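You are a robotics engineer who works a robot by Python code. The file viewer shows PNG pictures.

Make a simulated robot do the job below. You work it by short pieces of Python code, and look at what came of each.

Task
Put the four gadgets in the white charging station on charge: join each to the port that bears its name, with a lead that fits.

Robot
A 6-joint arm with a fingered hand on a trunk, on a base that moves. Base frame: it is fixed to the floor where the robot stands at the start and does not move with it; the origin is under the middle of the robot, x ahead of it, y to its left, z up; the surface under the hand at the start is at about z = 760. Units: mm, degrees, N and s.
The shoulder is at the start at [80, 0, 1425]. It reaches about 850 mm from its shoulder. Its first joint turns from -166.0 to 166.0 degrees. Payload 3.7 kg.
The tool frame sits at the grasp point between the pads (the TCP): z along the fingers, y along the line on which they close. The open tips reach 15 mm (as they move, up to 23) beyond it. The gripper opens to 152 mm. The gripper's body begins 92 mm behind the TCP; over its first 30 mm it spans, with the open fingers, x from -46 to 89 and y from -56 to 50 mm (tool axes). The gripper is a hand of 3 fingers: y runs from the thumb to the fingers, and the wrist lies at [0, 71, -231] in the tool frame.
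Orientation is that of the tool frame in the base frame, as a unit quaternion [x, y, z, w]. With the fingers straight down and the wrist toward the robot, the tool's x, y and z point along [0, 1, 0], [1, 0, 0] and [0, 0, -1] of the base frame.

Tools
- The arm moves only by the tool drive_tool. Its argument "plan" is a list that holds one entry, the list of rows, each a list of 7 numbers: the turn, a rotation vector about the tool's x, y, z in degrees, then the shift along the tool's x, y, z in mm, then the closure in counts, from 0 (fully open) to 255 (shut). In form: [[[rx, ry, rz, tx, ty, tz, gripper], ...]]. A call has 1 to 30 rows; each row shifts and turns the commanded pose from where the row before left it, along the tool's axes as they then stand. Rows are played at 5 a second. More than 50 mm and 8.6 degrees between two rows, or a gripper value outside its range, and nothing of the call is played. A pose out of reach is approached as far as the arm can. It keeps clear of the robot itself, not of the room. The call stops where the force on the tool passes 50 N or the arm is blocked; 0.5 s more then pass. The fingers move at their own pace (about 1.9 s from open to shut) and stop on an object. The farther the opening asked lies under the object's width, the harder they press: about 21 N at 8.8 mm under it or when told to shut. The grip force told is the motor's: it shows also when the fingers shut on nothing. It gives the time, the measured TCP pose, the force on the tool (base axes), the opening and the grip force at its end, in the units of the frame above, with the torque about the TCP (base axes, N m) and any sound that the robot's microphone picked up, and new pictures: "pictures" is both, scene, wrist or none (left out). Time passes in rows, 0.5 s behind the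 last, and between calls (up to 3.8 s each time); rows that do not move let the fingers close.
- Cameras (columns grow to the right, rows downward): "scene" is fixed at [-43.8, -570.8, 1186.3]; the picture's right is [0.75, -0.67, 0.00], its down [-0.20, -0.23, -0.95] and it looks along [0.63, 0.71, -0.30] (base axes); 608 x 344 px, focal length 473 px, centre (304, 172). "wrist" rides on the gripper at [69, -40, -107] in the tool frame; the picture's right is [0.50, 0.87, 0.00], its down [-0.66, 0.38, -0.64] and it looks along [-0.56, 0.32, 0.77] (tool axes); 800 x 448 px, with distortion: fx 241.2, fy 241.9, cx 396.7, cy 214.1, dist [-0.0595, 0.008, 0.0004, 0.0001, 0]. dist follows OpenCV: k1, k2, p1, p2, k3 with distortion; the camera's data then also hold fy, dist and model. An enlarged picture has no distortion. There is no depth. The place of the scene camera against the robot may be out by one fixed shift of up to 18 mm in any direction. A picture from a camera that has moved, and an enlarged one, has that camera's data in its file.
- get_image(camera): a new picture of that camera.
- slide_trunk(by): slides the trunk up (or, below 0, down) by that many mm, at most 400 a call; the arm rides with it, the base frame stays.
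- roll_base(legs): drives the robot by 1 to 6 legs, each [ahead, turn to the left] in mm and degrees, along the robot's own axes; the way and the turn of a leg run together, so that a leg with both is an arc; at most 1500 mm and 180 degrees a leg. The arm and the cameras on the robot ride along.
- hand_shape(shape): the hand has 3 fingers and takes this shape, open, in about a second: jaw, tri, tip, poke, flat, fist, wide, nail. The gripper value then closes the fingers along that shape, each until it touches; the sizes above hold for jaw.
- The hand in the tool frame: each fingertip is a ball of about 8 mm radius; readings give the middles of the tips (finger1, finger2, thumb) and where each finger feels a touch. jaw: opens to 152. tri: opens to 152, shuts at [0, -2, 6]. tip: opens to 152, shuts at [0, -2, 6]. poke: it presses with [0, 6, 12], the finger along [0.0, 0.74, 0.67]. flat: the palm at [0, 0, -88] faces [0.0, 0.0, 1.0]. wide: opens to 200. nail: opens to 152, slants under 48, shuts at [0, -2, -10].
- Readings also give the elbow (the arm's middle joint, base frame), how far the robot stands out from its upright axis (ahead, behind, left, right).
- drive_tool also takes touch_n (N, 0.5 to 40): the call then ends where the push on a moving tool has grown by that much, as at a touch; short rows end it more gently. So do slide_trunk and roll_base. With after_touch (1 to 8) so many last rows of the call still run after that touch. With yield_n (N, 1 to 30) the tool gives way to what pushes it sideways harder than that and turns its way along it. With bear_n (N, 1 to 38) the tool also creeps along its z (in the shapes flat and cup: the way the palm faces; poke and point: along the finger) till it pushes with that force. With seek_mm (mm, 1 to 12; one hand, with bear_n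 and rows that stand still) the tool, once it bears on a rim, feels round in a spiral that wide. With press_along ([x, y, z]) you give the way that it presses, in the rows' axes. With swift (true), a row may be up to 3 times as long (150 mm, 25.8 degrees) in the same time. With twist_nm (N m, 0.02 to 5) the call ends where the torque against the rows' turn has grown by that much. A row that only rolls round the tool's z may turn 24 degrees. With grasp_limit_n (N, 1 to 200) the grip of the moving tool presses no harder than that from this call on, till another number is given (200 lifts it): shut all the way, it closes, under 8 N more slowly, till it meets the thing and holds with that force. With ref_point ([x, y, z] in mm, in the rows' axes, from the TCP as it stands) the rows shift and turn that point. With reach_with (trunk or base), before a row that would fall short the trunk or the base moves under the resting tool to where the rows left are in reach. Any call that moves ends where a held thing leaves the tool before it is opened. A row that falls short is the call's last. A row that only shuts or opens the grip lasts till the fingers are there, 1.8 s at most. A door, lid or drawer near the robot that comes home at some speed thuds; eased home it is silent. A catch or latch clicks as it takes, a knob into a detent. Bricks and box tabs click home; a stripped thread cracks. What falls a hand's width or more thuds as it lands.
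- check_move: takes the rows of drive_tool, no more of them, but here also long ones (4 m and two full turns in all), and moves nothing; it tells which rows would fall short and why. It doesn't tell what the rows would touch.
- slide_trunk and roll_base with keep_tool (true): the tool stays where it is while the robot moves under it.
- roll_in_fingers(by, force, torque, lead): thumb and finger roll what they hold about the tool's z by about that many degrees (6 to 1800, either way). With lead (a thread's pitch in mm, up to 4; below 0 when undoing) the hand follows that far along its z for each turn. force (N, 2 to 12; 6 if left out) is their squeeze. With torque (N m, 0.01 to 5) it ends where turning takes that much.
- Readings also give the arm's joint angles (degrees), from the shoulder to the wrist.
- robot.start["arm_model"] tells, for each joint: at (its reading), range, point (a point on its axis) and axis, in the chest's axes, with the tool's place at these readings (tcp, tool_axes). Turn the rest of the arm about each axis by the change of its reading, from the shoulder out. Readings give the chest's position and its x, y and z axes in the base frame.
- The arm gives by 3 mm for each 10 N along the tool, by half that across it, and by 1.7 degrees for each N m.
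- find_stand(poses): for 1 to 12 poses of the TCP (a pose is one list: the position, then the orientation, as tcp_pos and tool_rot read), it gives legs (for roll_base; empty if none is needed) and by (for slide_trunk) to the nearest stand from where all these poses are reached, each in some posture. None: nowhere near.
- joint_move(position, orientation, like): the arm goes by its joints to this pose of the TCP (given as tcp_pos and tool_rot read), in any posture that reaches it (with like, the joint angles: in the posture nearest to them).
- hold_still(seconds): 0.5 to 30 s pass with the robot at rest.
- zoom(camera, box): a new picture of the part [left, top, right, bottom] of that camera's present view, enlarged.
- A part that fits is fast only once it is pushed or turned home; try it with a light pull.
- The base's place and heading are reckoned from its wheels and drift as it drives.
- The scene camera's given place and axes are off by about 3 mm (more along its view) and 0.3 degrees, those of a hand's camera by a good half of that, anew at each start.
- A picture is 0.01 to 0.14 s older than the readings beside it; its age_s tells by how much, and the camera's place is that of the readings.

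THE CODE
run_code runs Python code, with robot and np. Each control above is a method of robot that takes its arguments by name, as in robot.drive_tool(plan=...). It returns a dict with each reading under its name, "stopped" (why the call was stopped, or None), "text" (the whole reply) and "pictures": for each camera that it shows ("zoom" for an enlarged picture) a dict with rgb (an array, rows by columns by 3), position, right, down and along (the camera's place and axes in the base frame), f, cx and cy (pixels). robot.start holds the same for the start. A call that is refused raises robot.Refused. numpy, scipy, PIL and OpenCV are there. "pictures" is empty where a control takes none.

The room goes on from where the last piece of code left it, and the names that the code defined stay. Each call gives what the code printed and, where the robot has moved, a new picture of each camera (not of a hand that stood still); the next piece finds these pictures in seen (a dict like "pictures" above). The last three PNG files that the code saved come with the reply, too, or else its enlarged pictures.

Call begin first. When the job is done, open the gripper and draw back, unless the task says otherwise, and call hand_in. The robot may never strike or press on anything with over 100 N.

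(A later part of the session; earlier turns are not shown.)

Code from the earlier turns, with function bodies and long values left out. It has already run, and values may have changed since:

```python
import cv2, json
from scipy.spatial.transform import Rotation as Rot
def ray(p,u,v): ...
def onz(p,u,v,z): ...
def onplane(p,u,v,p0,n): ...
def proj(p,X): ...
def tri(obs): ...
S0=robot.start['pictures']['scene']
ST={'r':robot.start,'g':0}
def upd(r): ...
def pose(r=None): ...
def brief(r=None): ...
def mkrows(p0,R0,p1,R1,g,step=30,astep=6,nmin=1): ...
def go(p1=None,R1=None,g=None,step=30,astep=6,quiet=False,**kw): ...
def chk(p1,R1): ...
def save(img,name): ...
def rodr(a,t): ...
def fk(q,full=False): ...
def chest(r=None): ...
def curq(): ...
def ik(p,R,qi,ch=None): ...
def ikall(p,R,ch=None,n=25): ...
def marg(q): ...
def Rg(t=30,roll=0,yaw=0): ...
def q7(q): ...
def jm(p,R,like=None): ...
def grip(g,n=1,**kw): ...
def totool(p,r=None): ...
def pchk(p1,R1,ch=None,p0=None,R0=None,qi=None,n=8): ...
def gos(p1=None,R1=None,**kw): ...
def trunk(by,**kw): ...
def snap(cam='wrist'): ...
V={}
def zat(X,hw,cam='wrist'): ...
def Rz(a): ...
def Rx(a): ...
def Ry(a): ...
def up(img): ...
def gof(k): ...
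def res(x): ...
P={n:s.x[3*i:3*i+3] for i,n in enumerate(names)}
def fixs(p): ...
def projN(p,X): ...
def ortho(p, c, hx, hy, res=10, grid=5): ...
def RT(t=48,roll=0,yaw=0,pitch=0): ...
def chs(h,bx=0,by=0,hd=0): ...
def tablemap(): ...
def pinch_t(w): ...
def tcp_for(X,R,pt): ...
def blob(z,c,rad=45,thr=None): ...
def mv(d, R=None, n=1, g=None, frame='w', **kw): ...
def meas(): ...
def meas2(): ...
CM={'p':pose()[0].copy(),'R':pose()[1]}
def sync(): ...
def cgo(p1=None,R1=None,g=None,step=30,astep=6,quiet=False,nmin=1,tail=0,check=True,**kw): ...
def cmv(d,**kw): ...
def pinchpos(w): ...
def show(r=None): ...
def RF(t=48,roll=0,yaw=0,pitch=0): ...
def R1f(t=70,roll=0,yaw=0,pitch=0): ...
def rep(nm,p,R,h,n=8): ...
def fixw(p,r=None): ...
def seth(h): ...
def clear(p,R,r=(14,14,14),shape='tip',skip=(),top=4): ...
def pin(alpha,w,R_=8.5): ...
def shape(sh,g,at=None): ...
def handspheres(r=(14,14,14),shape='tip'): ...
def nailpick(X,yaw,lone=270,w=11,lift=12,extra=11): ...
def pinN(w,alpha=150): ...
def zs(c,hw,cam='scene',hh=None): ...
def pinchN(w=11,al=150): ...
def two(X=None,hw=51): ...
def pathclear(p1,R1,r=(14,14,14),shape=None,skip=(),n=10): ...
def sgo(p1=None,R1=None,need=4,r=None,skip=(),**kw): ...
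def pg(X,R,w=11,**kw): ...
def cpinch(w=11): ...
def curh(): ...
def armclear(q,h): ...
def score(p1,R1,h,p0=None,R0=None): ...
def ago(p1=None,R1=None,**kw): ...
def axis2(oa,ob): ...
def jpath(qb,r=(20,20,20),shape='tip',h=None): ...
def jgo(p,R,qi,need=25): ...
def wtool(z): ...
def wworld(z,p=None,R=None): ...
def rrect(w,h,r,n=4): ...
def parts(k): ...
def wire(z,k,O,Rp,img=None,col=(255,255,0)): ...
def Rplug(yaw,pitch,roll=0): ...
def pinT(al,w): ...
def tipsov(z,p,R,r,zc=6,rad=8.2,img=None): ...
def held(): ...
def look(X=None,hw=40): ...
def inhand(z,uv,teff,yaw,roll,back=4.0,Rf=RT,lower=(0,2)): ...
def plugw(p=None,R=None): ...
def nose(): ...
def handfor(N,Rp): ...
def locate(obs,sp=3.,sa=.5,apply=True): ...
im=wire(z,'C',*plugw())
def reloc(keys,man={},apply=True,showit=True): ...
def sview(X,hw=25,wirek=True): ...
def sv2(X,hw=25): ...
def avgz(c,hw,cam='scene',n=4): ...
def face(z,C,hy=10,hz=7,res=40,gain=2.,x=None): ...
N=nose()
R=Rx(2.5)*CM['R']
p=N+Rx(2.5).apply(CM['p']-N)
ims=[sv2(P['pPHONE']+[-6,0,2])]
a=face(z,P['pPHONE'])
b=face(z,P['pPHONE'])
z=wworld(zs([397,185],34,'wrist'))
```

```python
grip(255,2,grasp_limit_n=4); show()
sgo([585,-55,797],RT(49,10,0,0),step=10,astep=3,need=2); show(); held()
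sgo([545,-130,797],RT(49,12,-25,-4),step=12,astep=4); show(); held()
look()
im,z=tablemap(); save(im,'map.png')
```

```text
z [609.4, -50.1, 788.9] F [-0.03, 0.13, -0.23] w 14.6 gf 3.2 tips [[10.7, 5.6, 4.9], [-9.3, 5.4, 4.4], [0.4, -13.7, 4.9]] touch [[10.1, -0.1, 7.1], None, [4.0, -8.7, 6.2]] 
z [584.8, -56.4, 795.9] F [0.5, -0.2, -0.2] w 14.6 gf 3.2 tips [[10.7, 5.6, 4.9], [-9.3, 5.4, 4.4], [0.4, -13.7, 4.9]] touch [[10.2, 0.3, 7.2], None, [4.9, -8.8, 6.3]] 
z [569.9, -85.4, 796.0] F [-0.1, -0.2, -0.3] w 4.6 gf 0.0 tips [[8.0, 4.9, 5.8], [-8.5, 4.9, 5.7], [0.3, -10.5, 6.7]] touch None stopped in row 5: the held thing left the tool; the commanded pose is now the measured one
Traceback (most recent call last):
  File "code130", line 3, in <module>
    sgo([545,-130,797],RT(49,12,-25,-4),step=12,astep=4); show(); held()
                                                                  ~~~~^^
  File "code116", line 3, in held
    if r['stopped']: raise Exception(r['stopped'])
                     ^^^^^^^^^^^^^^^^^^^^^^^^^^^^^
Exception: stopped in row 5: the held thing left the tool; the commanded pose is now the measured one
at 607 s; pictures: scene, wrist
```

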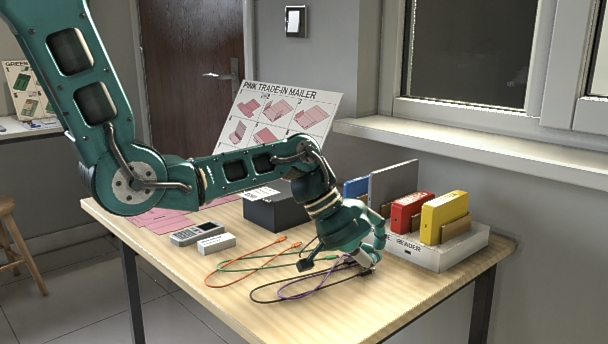

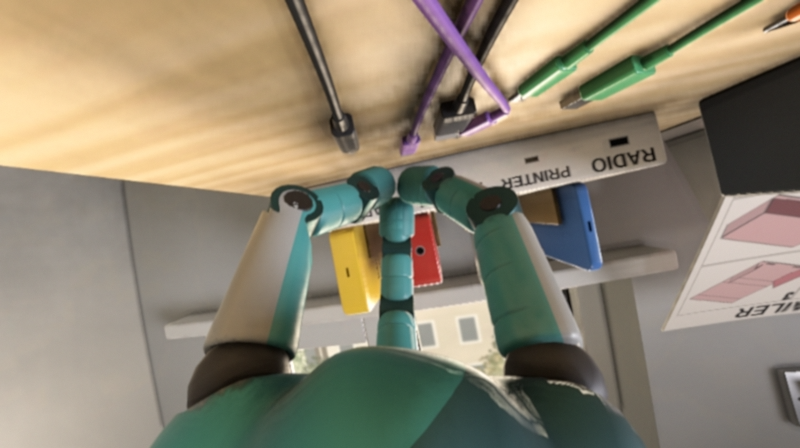

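```python
sgo([545,-100,870],RT(45,0,-10,0),step=25)
for R in (Rg(0,0,0),):
    q,mm,me=pchk([520,-110,900],R); print(q,mm,me)
ago([520,-120,900],Rg(0,0,20),step=25,astep=7); brief()
im,z=tablemap(); save(im,'map.png')
w=snap('wrist'); save(ortho(w,[520,-60,763],125,150,res=3.5,grid=10),'a.png')
```

```text
[   5.11   27.48   87.54  -41.71 -105.81 -110.31] 9.193451345672443 8.465350834958516e-12
t 610.7 stop: None | p [ 519.9 -118.7  900.4] | F [-0.1, 0.5, -0.3] T [0.01, 0.01, 0.02] | w 0.0 gf 4.1 | q [7.2, 24.3, 0.0, 93.2, -35.0, -95.4, -127.7]
    {'fingertips': [[7.0, 3.7, 6.9], [-7.3, 3.8, 6.9], [0.7, -7.2, 7.5]], "joints allow a turn about the tool's z of": [40.0, -40.0]}
at 611 s; pictures: scene, wrist, map.png, a.png
```

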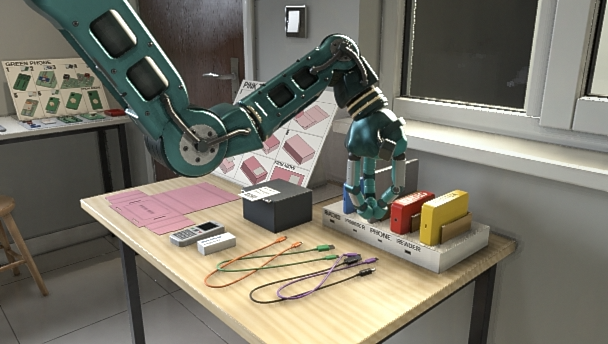

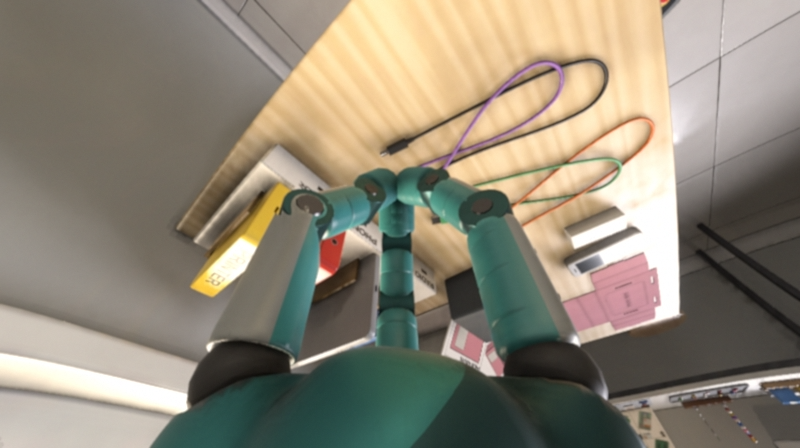

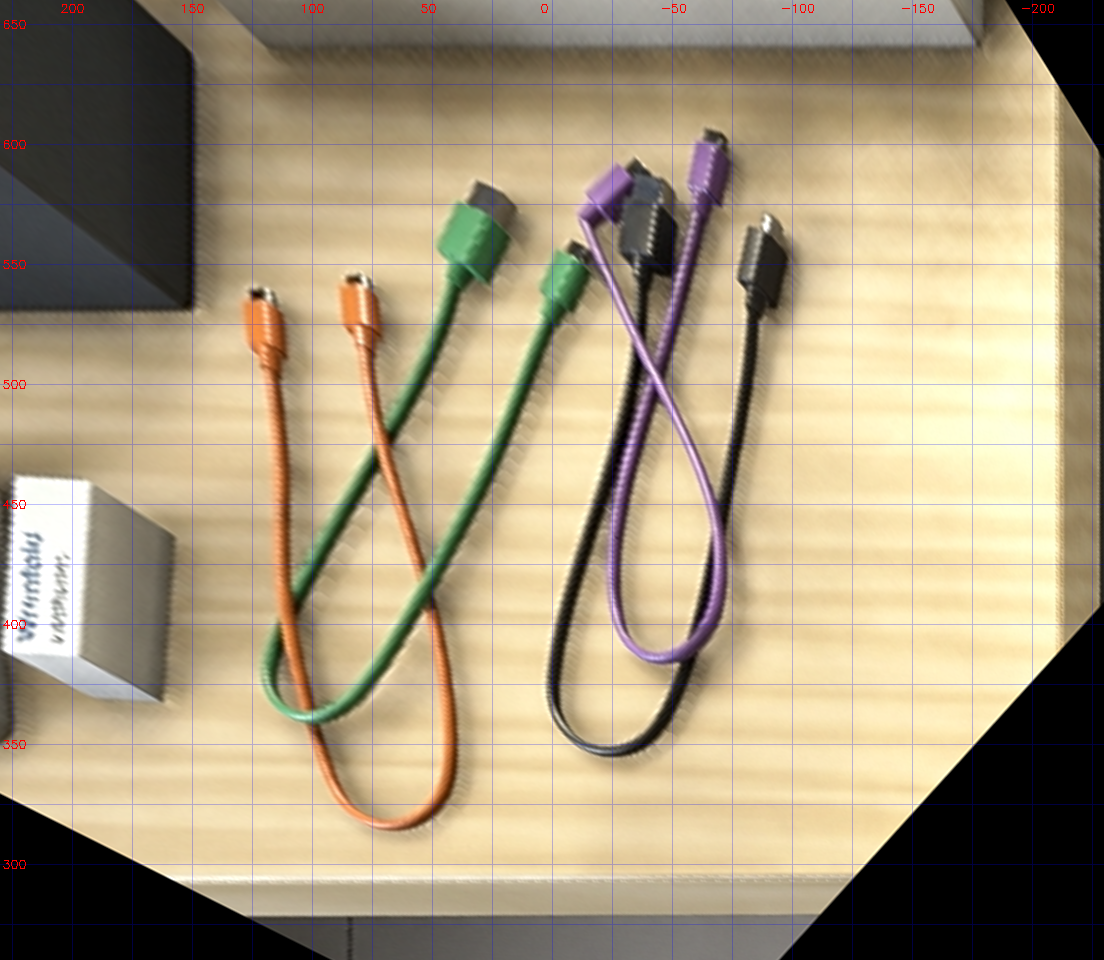

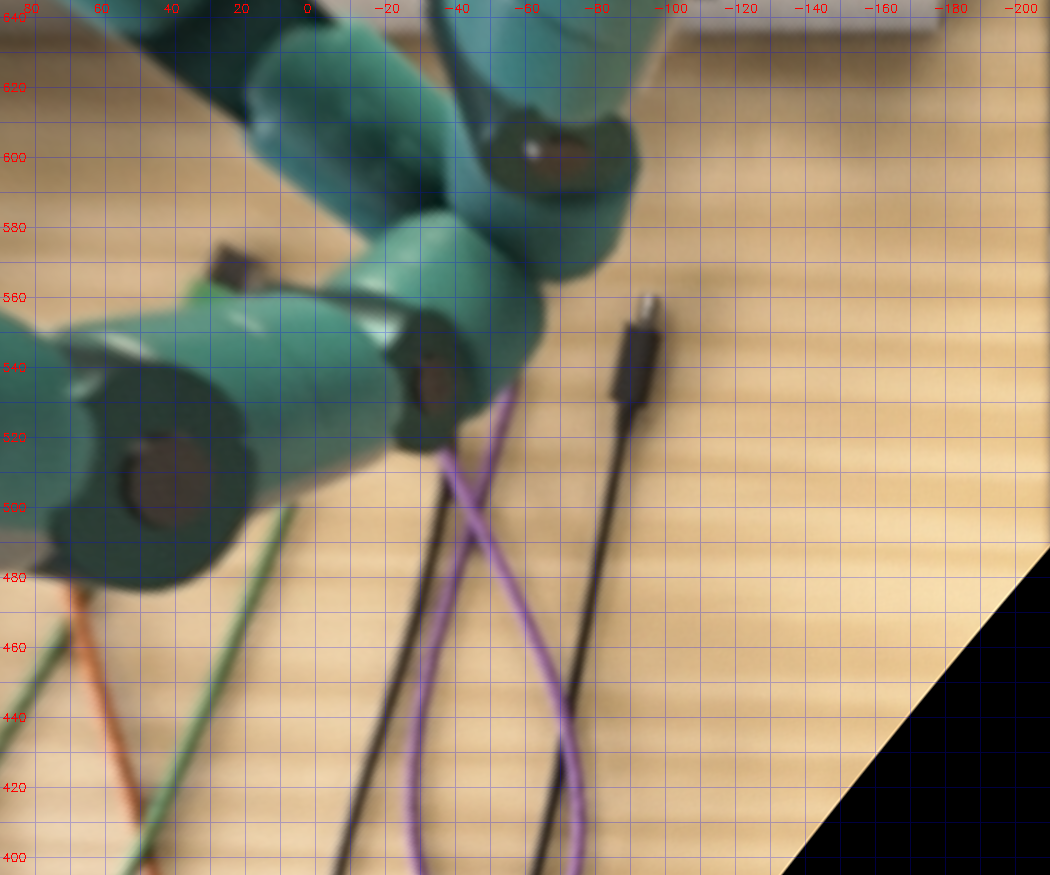

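```python
ago([520,-110,880],Rg(0,0,-20),step=25,astep=7)
shape('nail',200)
ago([530,-95,830],Rg(0,0,-72),step=25,astep=7,tail=2); brief()
z=zat([545,-80,765],120); save(ortho(wworld(z),[555,-70,765],50,55,res=8),'a.png'); save(ortho(z,[555,-70,765],50,55,res=8),'b.png')
```

```text
trunk -> 1400
Traceback (most recent call last):
  File "code132", line 3, in <module>
    ago([530,-95,830],Rg(0,0,-72),step=25,astep=7,tail=2); brief()
    ~~~^^^^^^^^^^^^^^^^^^^^^^^^^^^^^^^^^^^^^^^^^^^^^^^^^^
  File "code90", line 23, in ago
    if b[0]<.3 and s0<.5: raise Exception(f'no trunk height {b} {s0}')
                          ^^^^^^^^^^^^^^^^^^^^^^^^^^^^^^^^^^^^^^^^^^^^
Exception: no trunk height (np.float64(-4.3198573422928925), np.int64(1380)) -12.316168362014103
at 618 s; pictures: scene, wrist
```

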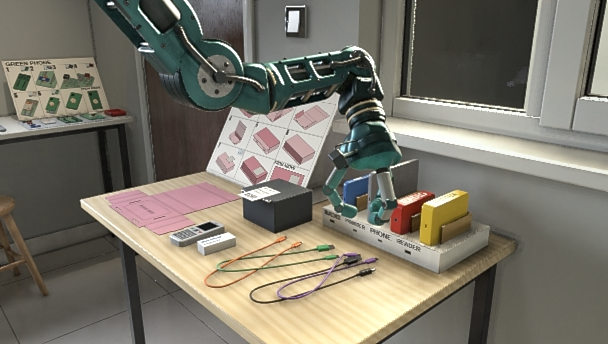

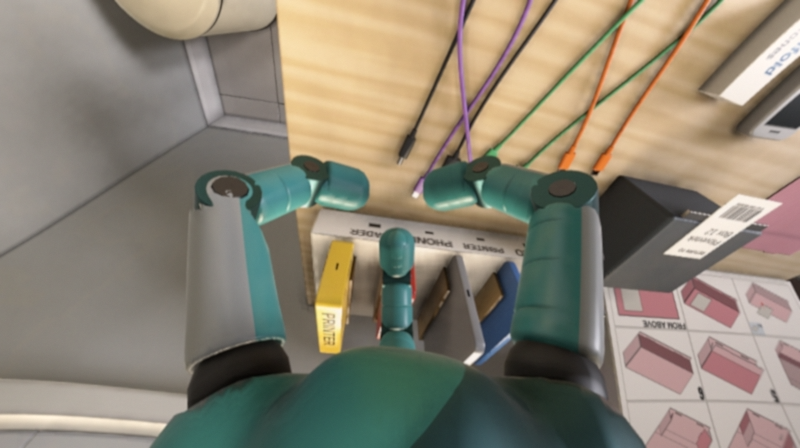

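```python
def besth(p,R,qi=None,hs=range(1160,1481,20)):
    qi=curq() if qi is None else qi; out=[]
    for h in hs:
        q,e=ik(p,R,qi,chs(h)); out.append((round(float(min(marg(q),q[2]-16,armclear(q,h)) if e<.5 else -e),1),h,q.round().tolist()))
    return max(out)
for p in ([540,-90,760],[430,-170,760],[545,-265,760],[480,-265,760]):
    print(p)
    for y in (48,20,-12,-40,-72,-90,-120,-150):
        print('  ',y,besth(p,Rg(0,0,y),[10,28,60,-20,-100,-108-y],hs=range(1260,1461,40)))
```

```text
[540, -90, 760]
   48 (40.7, 1380, [6.0, 22.0, 57.0, -30.0, -49.0, -130.0])
   20 (43.3, 1340, [3.0, 25.0, 60.0, -39.0, -72.0, -105.0])
   -12 (25.2, 1340, [2.0, 36.0, 41.0, -39.0, -86.0, -74.0])
   -40 (11.2, 1300, [4.0, 42.0, 38.0, -32.0, -104.0, -55.0])
   -72 (-5.6, 1260, [7.0, 51.0, 27.0, -18.0, -115.0, -28.0])
   -90 (-3.1, 1260, [10.0, 54.0, 21.0, -7.0, -115.0, -10.0])
   -120 (-4.1, 1260, [14.0, 53.0, 23.0, 12.0, -115.0, 18.0])
   -150 (10.4, 1300, [17.0, 48.0, 26.0, 27.0, -104.0, 43.0])
[430, -170, 760]
   48 (30.1, 1460, [22.0, 11.0, 55.0, -26.0, -30.0, -142.0])
   20 (52.0, 1380, [18.0, 8.0, 77.0, -35.0, -63.0, -118.0])
   -12 (36.8, 1420, [15.0, 19.0, 53.0, -42.0, -74.0, -80.0])
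   -40 (20.5, 1420, [16.0, 28.0, 37.0, -36.0, -84.0, -56.0])
   -72 (10.6, 1380, [20.0, 31.0, 41.0, -24.0, -104.0, -37.0])
   -90 (9.2, 1380, [22.0, 35.0, 34.0, -14.0, -106.0, -21.0])
   -120 (9.6, 1380, [27.0, 38.0, 28.0, 2.0, -105.0, 3.0])
   -150 (9.6, 1380, [31.0, 33.0, 37.0, 19.0, -105.0, 28.0])
[545, -265, 760]
   48 (13.5, 1340, [28.0, 33.0, 46.0, -14.0, -41.0, -159.0])
   20 (41.7, 1260, [24.0, 34.0, 63.0, -30.0, -69.0, -130.0])
   -12 (29.5, 1260, [22.0, 43.0, 46.0, -40.0, -82.0, -97.0])
   -40 (-5.9, 1260, [22.0, 58.0, 13.0, -38.0, -86.0, -65.0])
   -72 (-29.2, 1260, [25.0, 59.0, 13.0, -26.0, -100.0, -41.0])
   -90 (-38.0, 1260, [26.0, 60.0, 13.0, -17.0, -105.0, -26.0])
   -120 (-43.9, 1260, [30.0, 60.0, 13.0, 0.0, -108.0, 0.0])
   -150 (-37.8, 1260, [33.0, 60.0, 13.0, 18.0, -105.0, 26.0])
[480, -265, 760]
   48 (12.7, 1420, [32.0, 27.0, 38.0, -15.0, -26.0, -159.0])
   20 (43.5, 1340, [28.0, 23.0, 64.0, -30.0, -59.0, -128.0])
   -12 (34.4, 1340, [25.0, 31.0, 50.0, -40.0, -75.0, -95.0])
   -40 (19.9, 1300, [25.0, 38.0, 47.0, -39.0, -95.0, -75.0])
   -72 (2.2, 1260, [27.0, 46.0, 40.0, -30.0, -113.0, -50.0])
   -90 (2.0, 1260, [29.0, 52.0, 26.0, -20.0, -113.0, -31.0])
   -120 (-4.4, 1260, [33.0, 58.0, 13.0, -2.0, -111.0, -3.0])
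   -150 (-0.4, 1260, [37.0, 57.0, 16.0, 16.0, -109.0, 23.0])
at 618 s; pictures: none, as the robot has not moved
```

```python
ago([530,-110,860],Rg(0,0,10),step=25,astep=7)
ago([535,-110,815],Rg(0,0,48),step=25,astep=7,tail=2); brief()
def refine(n=2):
    ps=[pose()[0]]; Rs=[pose()[1]]
    for i in range(n):
        for s in (1,-1):
            cgo(CM['p']+[0,0,.6*s],quiet=True,tail=1); ps.append(pose()[0]-[0,0,.6*(s>0)]); Rs.append(pose()[1])
    pm=np.mean(ps,0); Rm=Rot.concatenate(Rs).mean(); print('refine',(pm-CM['p']).round(2),np.degrees((Rm*CM['R'].inv()).as_rotvec()).round(2)); CM['p'],CM['R']=pm,Rm
refine()
z=zat([545,-80,765],120); save(ortho(wworld(z),[555,-70,765],50,55,res=8),'a.png'); save(ortho(z,[555,-70,765],50,55,res=8),'b.png')
```

```text
t 620.9 stop: None | p [ 534.8 -108.8  814.9] | F [0.6, -0.2, -0.2] T [0.01, 0.02, 0.02] | w 31.4 gf 0.1 | q [8.5, 19.3, 0.0, 68.7, -25.6, -55.6, -138.2]
    {'mean force': [0.47, 0.24, 0.0], 'fingertips': [[20.7, 12.1, -9.4], [-21.2, 12.9, -9.7], [0.1, -24.9, -9.1]], "joints allow a turn about the tool's z of": [70.0, -20.0]}
refine [-0.24  1.28  0.5 ] [-0.19 -0.19  0.07]
at 623 s; pictures: scene, wrist, a.png, b.png
```

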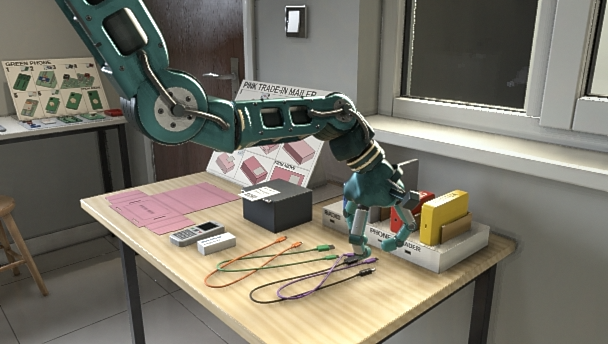

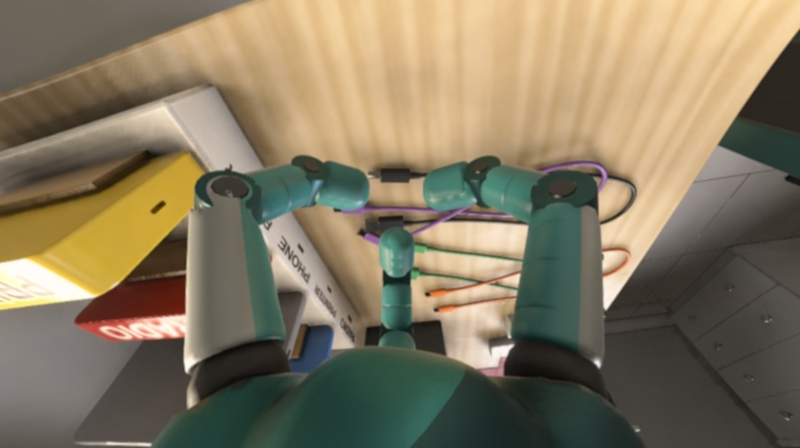

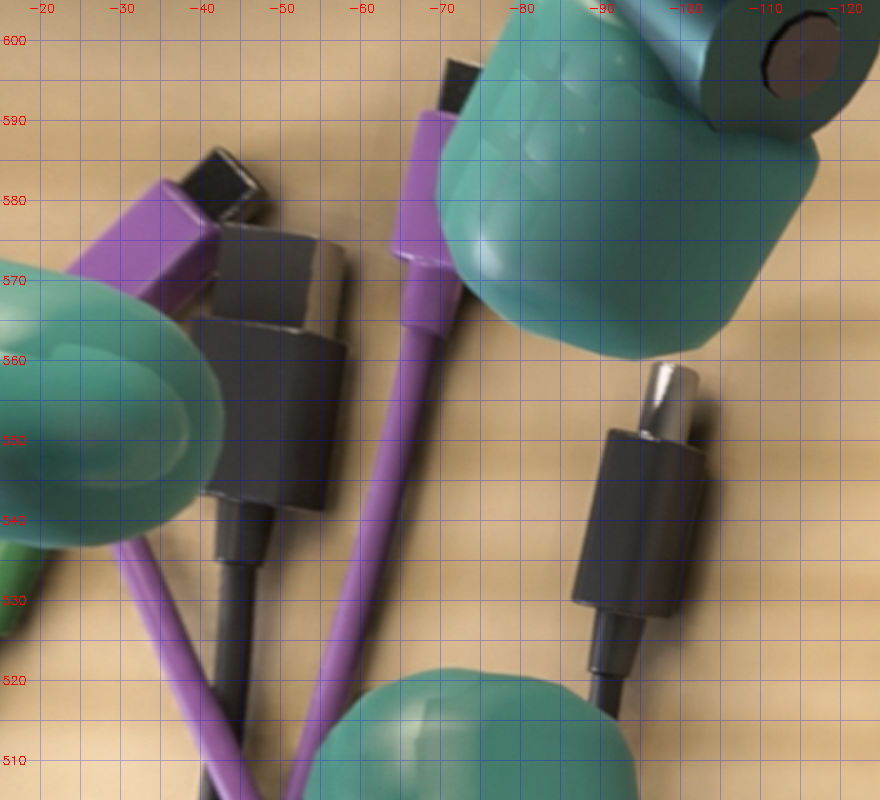

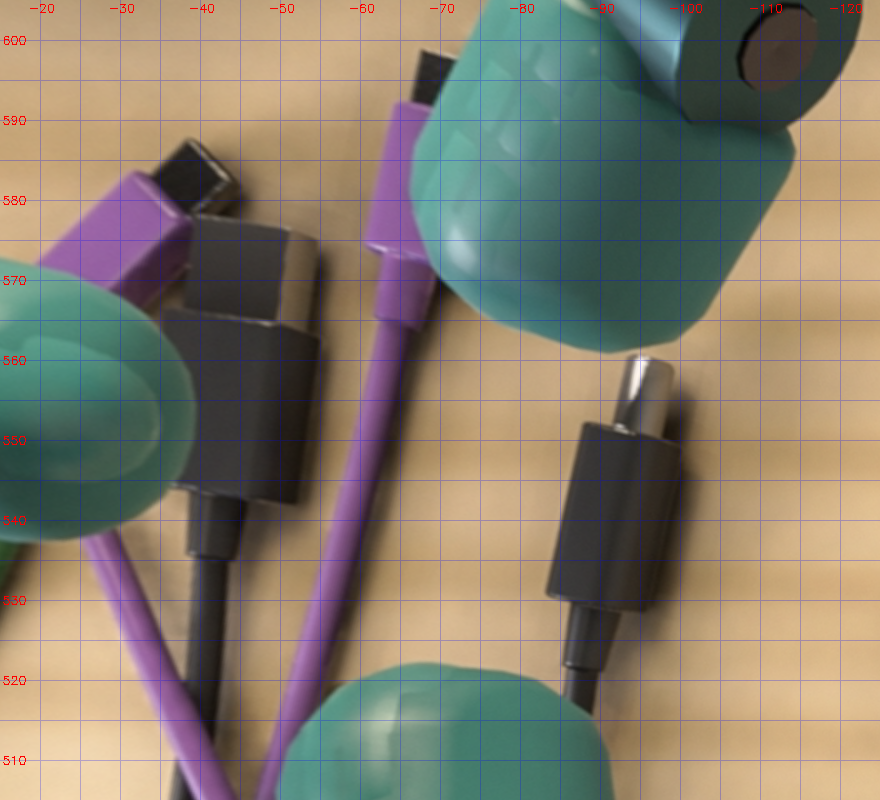

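```python
ok=nailpick([540,-94],49,lone=150,w=10,extra=10); print(ok)
```

```text
z [540.8, -97.6, 758.6] F [-0.1, 1.0, 0.3] w 19.6 gf 0.0 tips [[15.6, 9.0, -9.9], [-15.7, 8.6, -9.6], [-0.4, -18.0, -10.3]] touch [None, [-16.1, 9.4, -1.5], None] stopped in row 19: the force on the tool changed by as much as was asked; the commanded pose now lies on the row's line, as far along as the tool got
z [540.4, -98.4, 757.3] F [-0.32, 0.13, 2.56] w 20.9 gf 0.0 tips [[15.6, 9.0, -9.9], [-15.7, 8.6, -9.6], [-0.4, -18.0, -10.3]] touch [[15.8, 8.8, -2.1], [-15.9, 9.3, -1.6], [0.0, -17.8, -3.0]] 
z [539.9, -98.8, 757.5] F [0.21, 0.21, 3.17] w 11.1 gf 4.9 tips [[10.9, 5.4, -11.1], [-12.7, 7.9, -10.2], [0.1, -12.5, -9.9]] touch [[3.4, 8.4, -6.0], [-9.6, 6.4, -8.1], [-2.4, -6.3, -8.8]] 
z [539.4, -97.8, 768.6] F [-0.08, 0.26, 0.15] w 10.7 gf 5.0 tips [[10.7, 5.7, -10.4], [-12.7, 7.9, -10.2], [0.1, -12.5, -9.9]] touch [[3.6, 8.2, -7.3], [-8.2, 5.2, -9.0], [-3.4, -6.9, -8.7]] 
True
at 632 s; pictures: scene, wrist, pick.png
```

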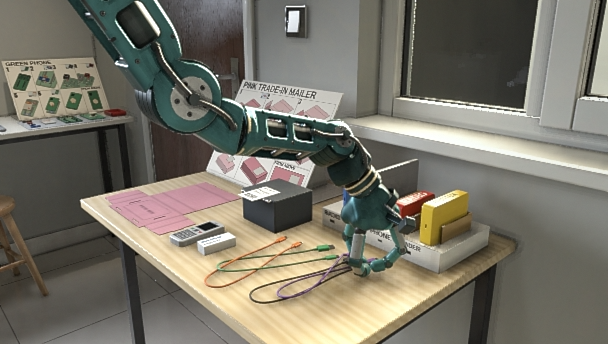

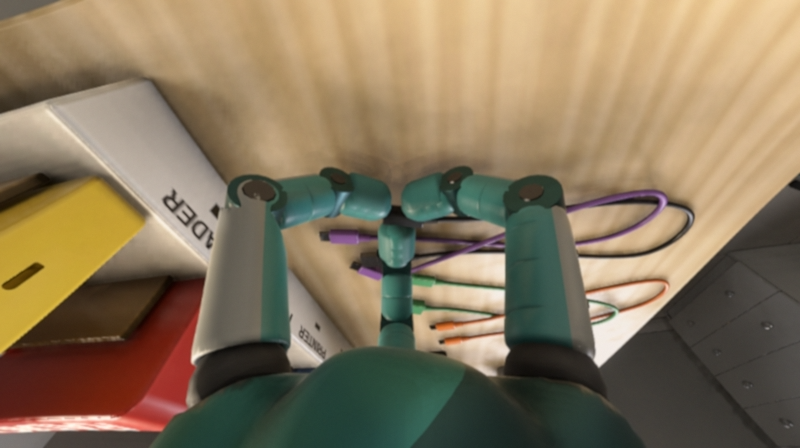

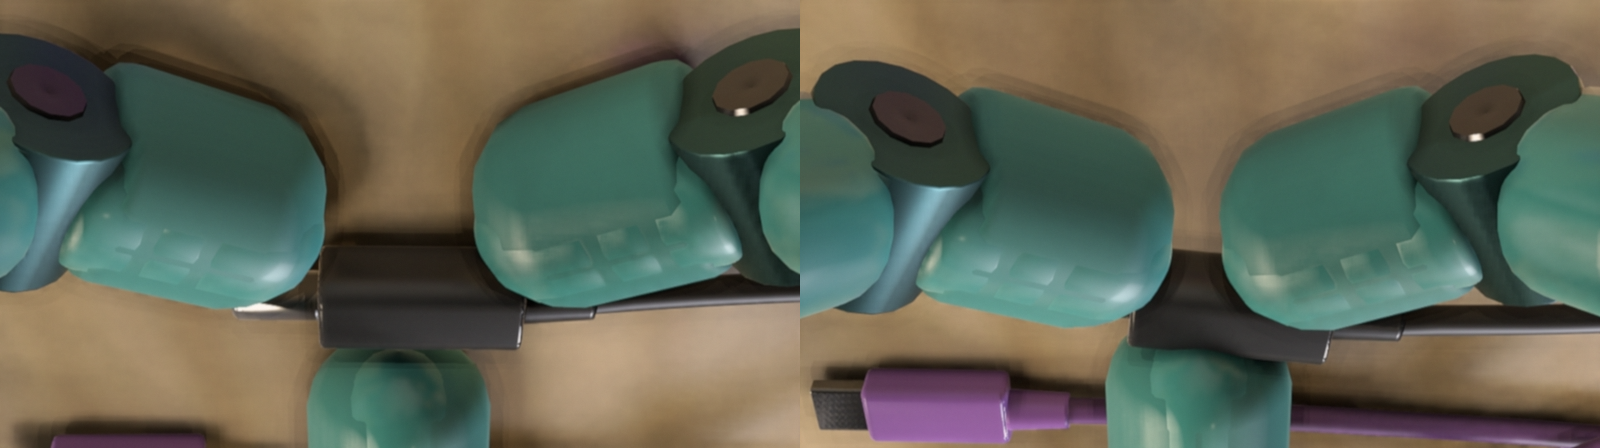

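```python
def putdown(g=212,up=25):
    r=cmv([0,0,755-CM['p'][2]],step=1.5,touch_n=2,quiet=True); show()
    grip(g,3,grasp_limit_n=200); cmv([0,0,up],step=10,quiet=True)
ago([520,-140,770],Rg(0,0,30),step=12,astep=5,need=1); held()
ago([440,-168,768],Rg(0,0,0),step=12,astep=5,need=1); held()
putdown(); 
ago([500,-140,815],Rg(0,0,30),step=25,astep=7,tail=1)
im,z=tablemap(); save(im,'map.png')
```

```text
z [440.0, -167.7, 758.1] F [-0.6, 1.1, 0.7] w 10.9 gf 4.8 tips [[11.4, 5.6, -11.0], [-12.7, 7.9, -10.2], [0.1, -12.5, -9.9]] touch [[4.0, 8.0, -8.1], [-8.6, 4.8, -8.5], [-3.0, -7.0, -8.7]] stopped in row 9: the force on the tool changed by as much as was asked; the commanded pose now lies on the row's line, as far along as the tool got
at 642 s; pictures: scene, wrist, map.png
```

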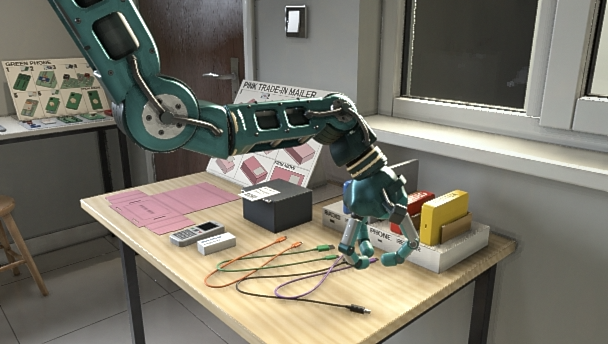

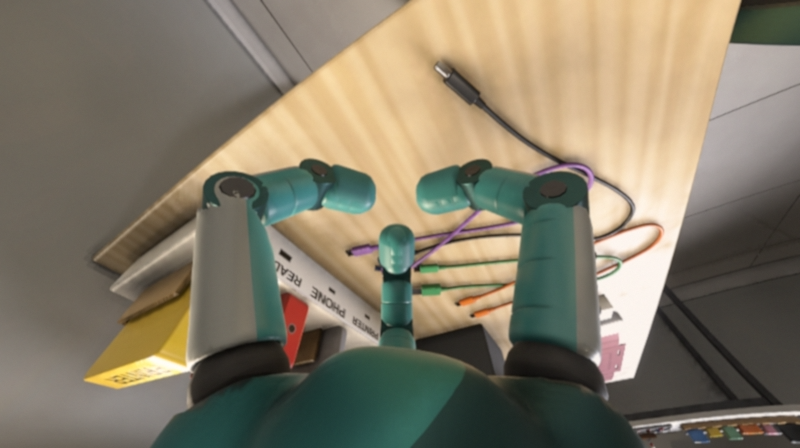

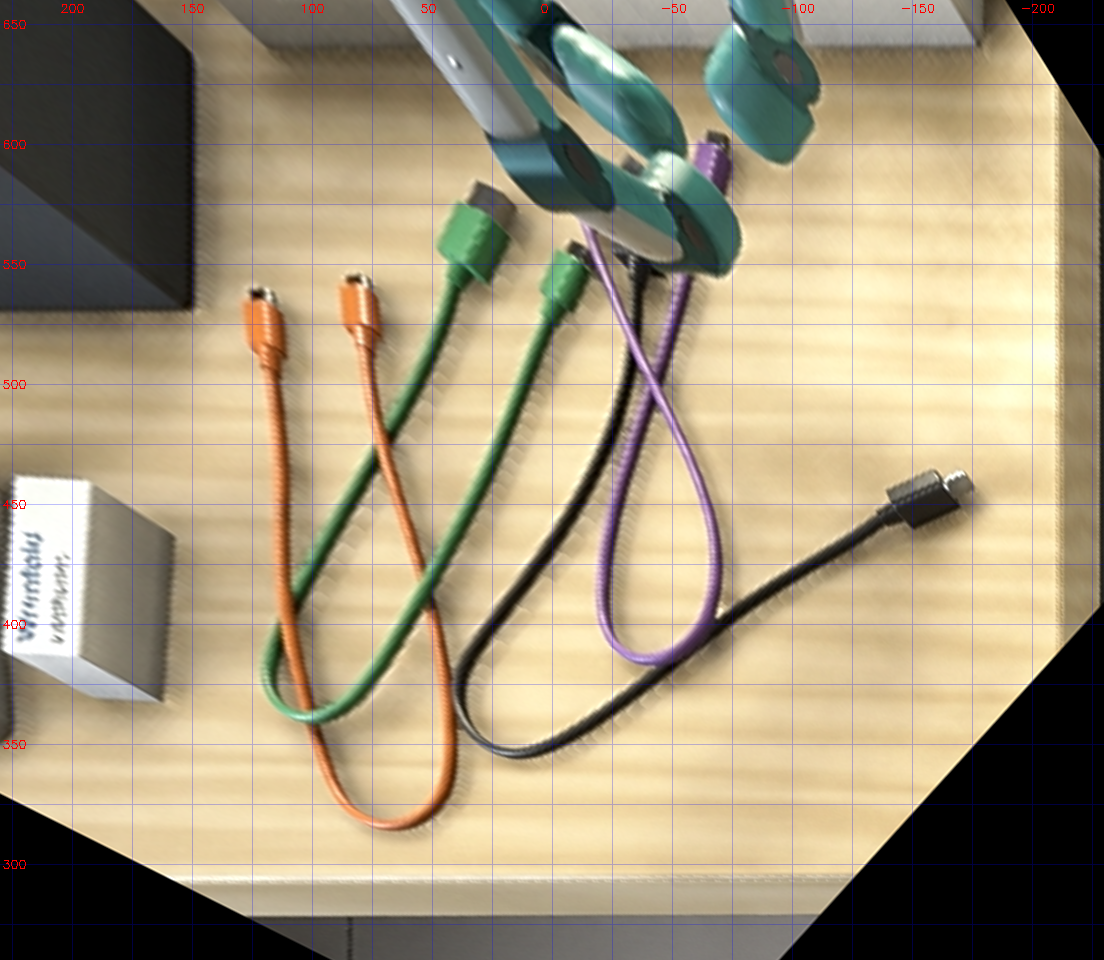

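```python
def plan_img(X,yaw,lone,w,extra,hx=45,hy=50,z=None):
    z=z or wworld(zat([X[0],X[1],763],130)); im=ortho(z,[X[0],X[1],763.5],hx,hy,res=9)
    R=Rg(0,0,yaw); e=np.array([np.cos(np.radians(lone)),np.sin(np.radians(lone)),0]); p=np.array([X[0],X[1],0.])-R.apply(e)*(w/4+1.7); r=7.3+(w+extra)/2
    px=lambda Q:(int((X[1]+hy-Q[1])*9),int((X[0]+hx-Q[0])*9))
    for a in(30,150,270):
        u=R.apply([np.cos(np.radians(a)),np.sin(np.radians(a)),0]); cv2.circle(im,px(p+u*r),int(8*9),(255,255,0),1,cv2.LINE_AA); cv2.circle(im,px(p+u*(r+24)),int(7*9),(255,128,0),1,cv2.LINE_AA); cv2.line(im,px(p+u*r),px(p+u*(r+24)),(255,255,0),1)
    cv2.circle(im,px(X),3,(255,0,0),-1); return im
ago([574,-84,800],Rg(0,0,30),step=25,astep=7,tail=1,g=190); refine(1)
save(plan_img([581.2,-73.3],30,150,10.5,15.5),'a.png')
```

```text
refine [-0.17  0.47  0.37] [-0.1  -0.07 -0.53]
at 644 s; pictures: scene, wrist, a.png
```

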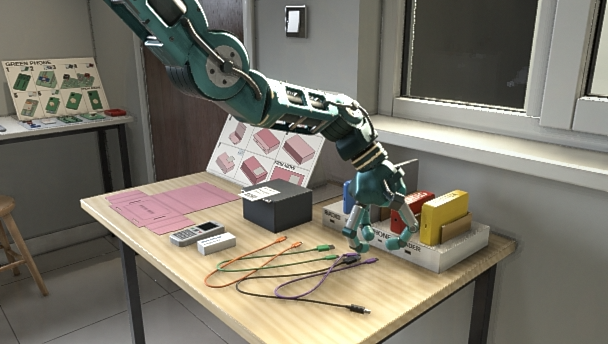

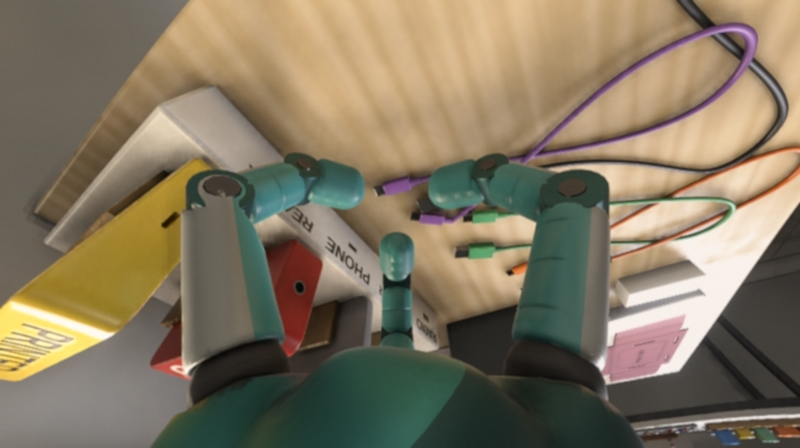

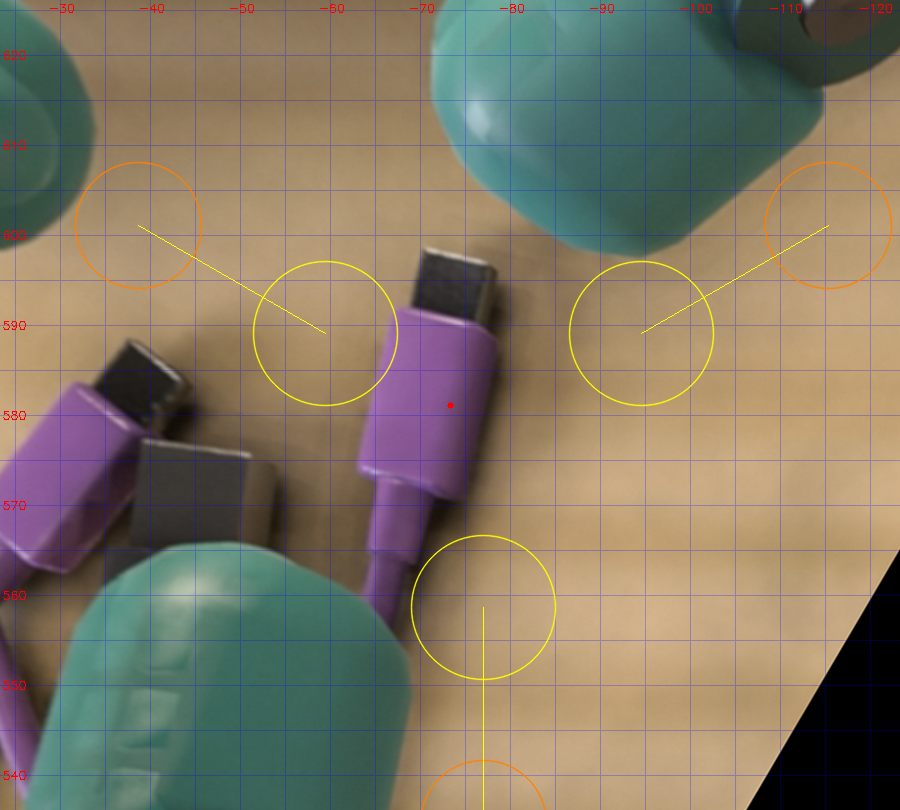

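```python
R=Rg(0,0,30); print(clear(np.array([579,-77,758.]),R,(21,21,21),'nail',skip=('table',)))
ok=nailpick([581.5,-72.8],30,lone=150,w=10.5,extra=17); print(ok)
```

```text
[(13.8, 'station', 'f22'), (13.8, 'station', 'th2'), (16.4, 'grey', 'f22'), (16.5, 'yellow', 'th2')]
Traceback (most recent call last):
  File "code138", line 2, in <module>
    ok=nailpick([581.5,-72.8],30,lone=150,w=10.5,extra=17); print(ok)
  File "code58", line 5, in nailpick
    cgo(p,R,g=go_,tail=2,quiet=True,grasp_limit_n=200)
    ~~~^^^^^^^^^^^^^^^^^^^^^^^^^^^^^^^^^^^^^^^^^^^^^^^
  File "code28", line 10, in cgo
    if me>0.5 or mm<0.5: raise Exception(f'unreachable {q} {mm} {me}')
                         ^^^^^^^^^^^^^^^^^^^^^^^^^^^^^^^^^^^^^^^^^^^^^
Exception: unreachable [  1.9   43.81  13.5  -49.88 -45.44 -89.35] 11.499662923969584 2.075763575778613
at 644 s; pictures: none, as the robot has not moved
```

```python
def trunkfor(p,R,good=12):
    h=curh(); s0=score(p,R,h)
    if s0<good:
        b=max((min(score(p,R,hh),good+8)-abs(hh-h)*.01,hh) for hh in np.arange(1160,1471,22))
        if b[0]>s0+2:
            keep=dict(CM); seth(b[1]); CM.update(keep) if np.linalg.norm(CM['p']-keep['p'])<3 else None; print('trunk ->',round(curh()))
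_np=nailpick
def nailpick(X,yaw,lone=270,w=11,lift=12,extra=11):
    trunkfor([X[0],X[1],755],Rg(0,0,yaw)); return _np(X,yaw,lone,w,lift,extra)
ok=nailpick([581.5,-72.8],30,lone=150,w=10.5,extra=17); print(ok)
```

```text
trunk -> 1338
z [579.5, -77.6, 759.5] F [0.3, -0.5, 1.1] w 27.0 gf 0.1 tips [[20.0, 11.4, -9.3], [-19.2, 10.9, -9.5], [0.0, -22.8, -9.8]] touch [None, None, [0.5, -21.6, -1.6]] stopped in row 20: the force on the tool changed by as much as was asked; the commanded pose now lies on the row's line, as far along as the tool got
z [579.3, -77.3, 759.2] F [-0.19, -0.5, 2.52] w 27.1 gf 0.1 tips [[20.0, 11.4, -9.3], [-19.2, 10.9, -9.5], [0.0, -22.8, -9.8]] touch [[19.6, 10.9, -2.4], [-18.7, 10.9, -1.8], [-0.5, -21.9, -3.5]] 
z [579.0, -77.1, 759.3] F [0.08, 0.05, 2.77] w 12.8 gf 4.4 tips [[12.4, 8.1, -9.4], [-14.2, 8.1, -10.5], [1.1, -13.1, -9.6]] touch [[11.2, 7.2, -3.2], [-8.9, 3.5, -6.0], [-3.8, -9.5, -5.4]] 
z [579.8, -76.3, 768.3] F [-0.06, -0.18, 0.04] w 12.7 gf 5.0 tips [[12.1, 7.0, -10.3], [-13.4, 7.4, -10.5], [-0.7, -13.4, -11.2]] touch [[5.6, 5.9, -5.9], [-8.3, 2.7, -6.5], [-4.6, -8.6, -5.1]] 
True
at 655 s; pictures: scene, wrist, pick.png
```

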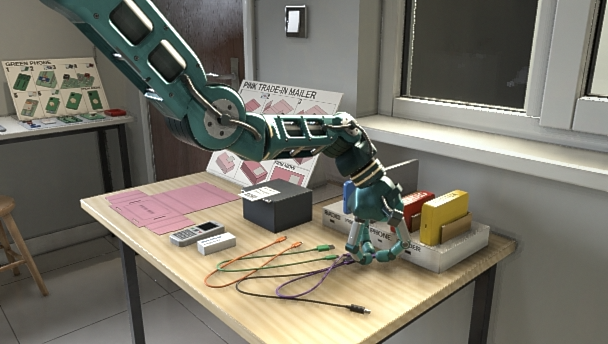

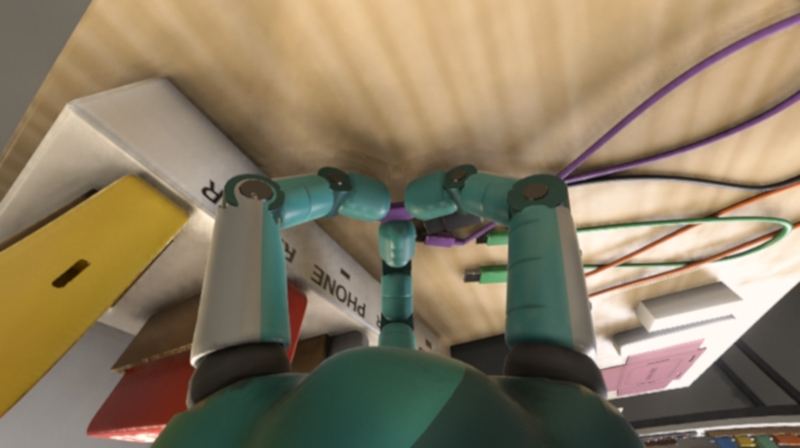

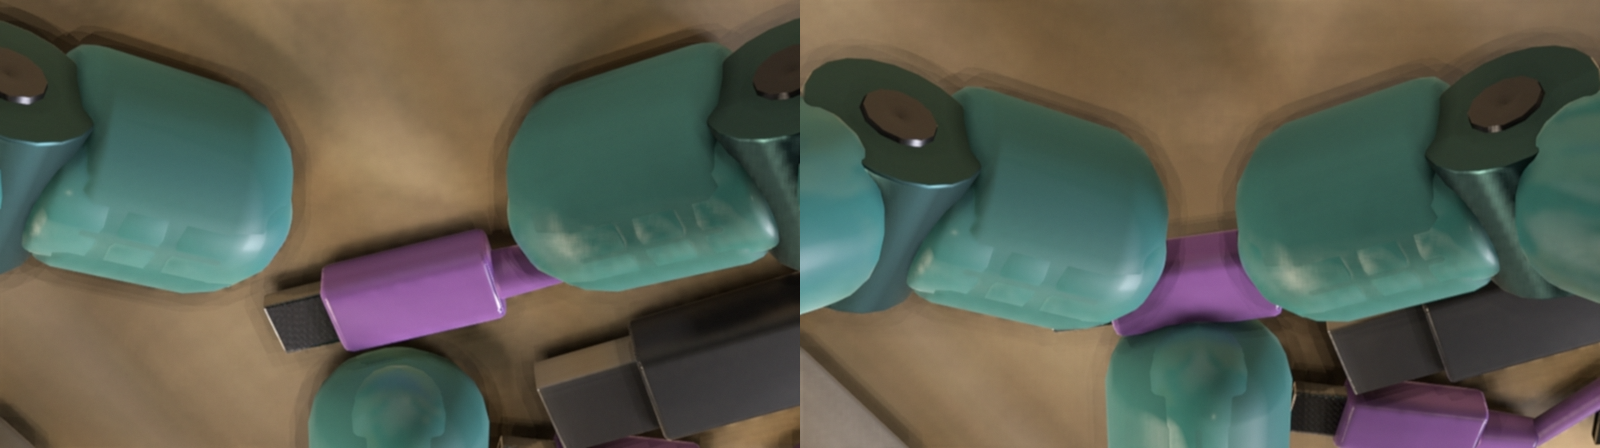

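```python
ago([560,-130,770],Rg(0,0,10),step=12,astep=5,need=1); held()
ago([530,-200,768],Rg(0,0,-20),step=12,astep=5,need=1); held(); show()
im,z=tablemap(); save(im,'map.png')
```

```text
z [529.1, -199.9, 765.8] F [-0.3, 0.2, 0.4] w 12.0 gf 5.1 tips [[12.1, 7.0, -10.3], [-12.3, 7.2, -9.6], [0.1, -13.6, -9.7]] touch [[6.1, 5.9, -4.8], [-9.1, 2.3, -4.3], [-4.7, -7.9, -6.6]]
at 658 s; pictures: scene, wrist, map.png
```

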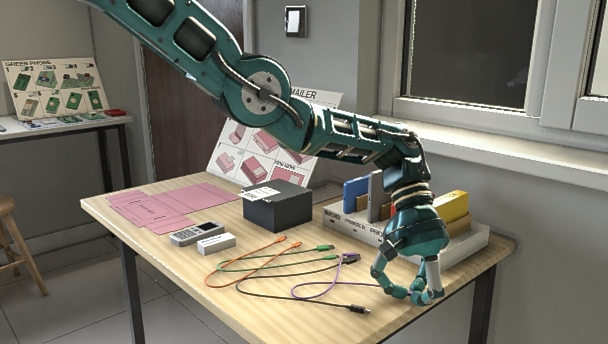

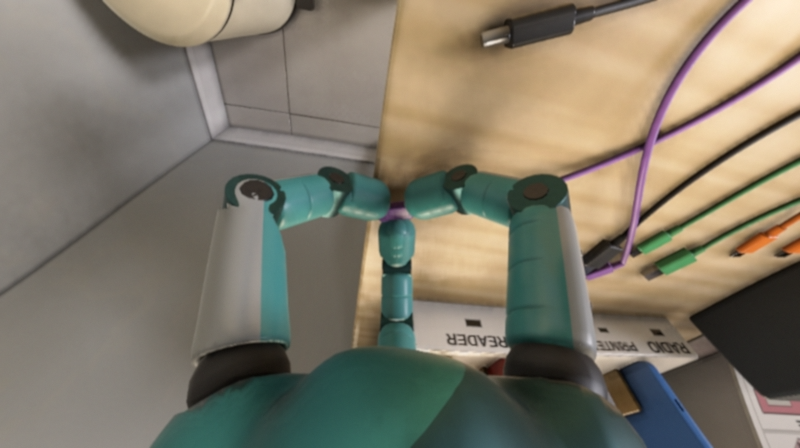

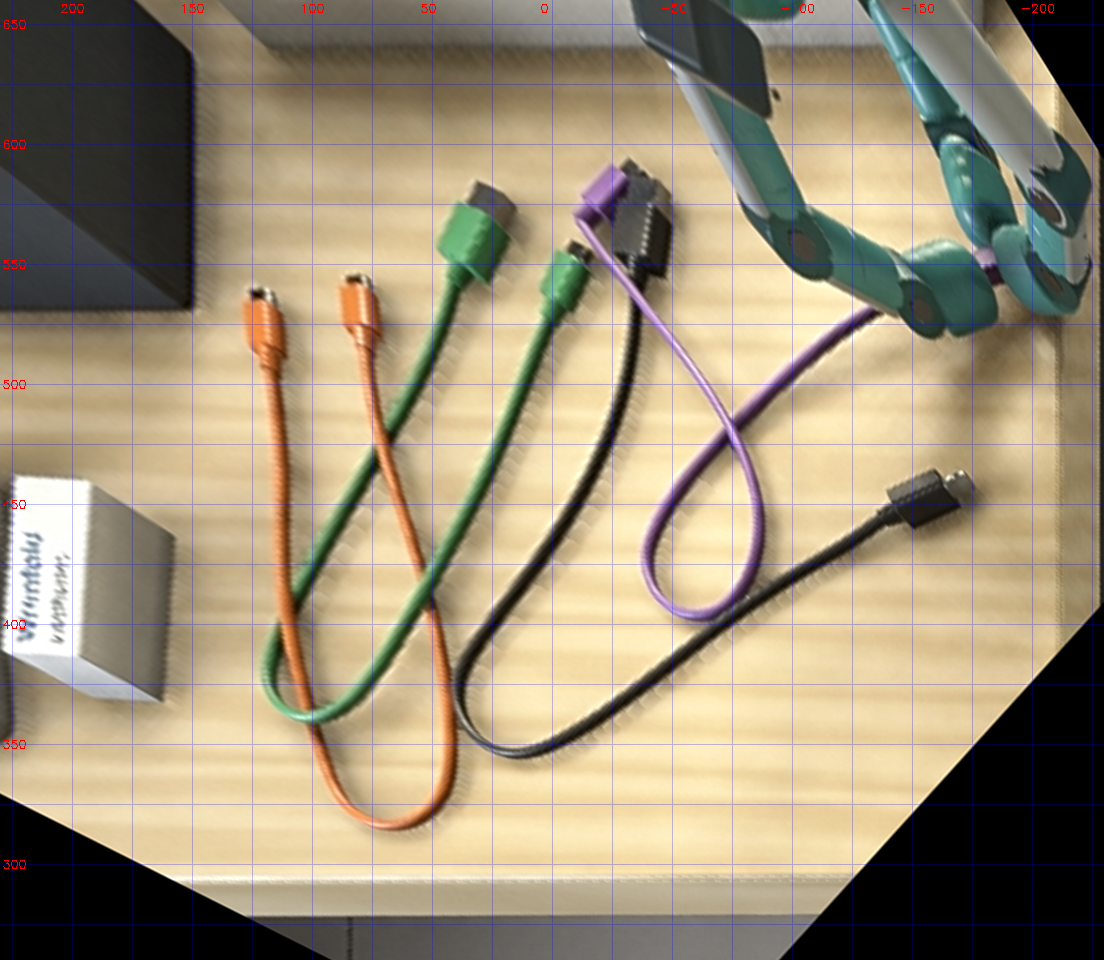

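```python
trunkfor([512,-267,758],Rg(0,0,-33))
sgo([514,-267,766],Rg(0,0,-33),step=10,astep=4,need=1); held()
cgo([514,-266,759.5],step=2,quiet=True,tail=1,touch_n=2); show()
grip(205,4,grasp_limit_n=200); show()
a=fixs(zs(proj(fixs(S0),[514,-255,765]),60))
cmv([0,0,40],step=8,quiet=True,tail=3)
b=fixs(zs(proj(fixs(S0),[514,-255,765]),60)); save(np.hstack([a['rgb'],b['rgb']]),'b.png')
```

```text
trunk -> 1272
z [514.8, -264.9, 756.4] F [0.1, 0.8, 0.2] w 11.9 gf 5.4 tips [[12.1, 7.0, -10.3], [-13.1, 7.2, -9.6], [0.1, -13.6, -9.7]] touch [[5.8, 5.7, -5.1], [-8.7, 2.1, -5.2], [-4.9, -8.7, -4.9]] 
z [514.7, -264.8, 756.3] F [0.03, -0.02, -0.06] w 29.2 gf 0.0 tips [[20.4, 11.7, -9.4], [-19.9, 12.3, -9.5], [0.2, -23.4, -10.2]] touch None
at 667 s; pictures: scene, wrist, b.png
```

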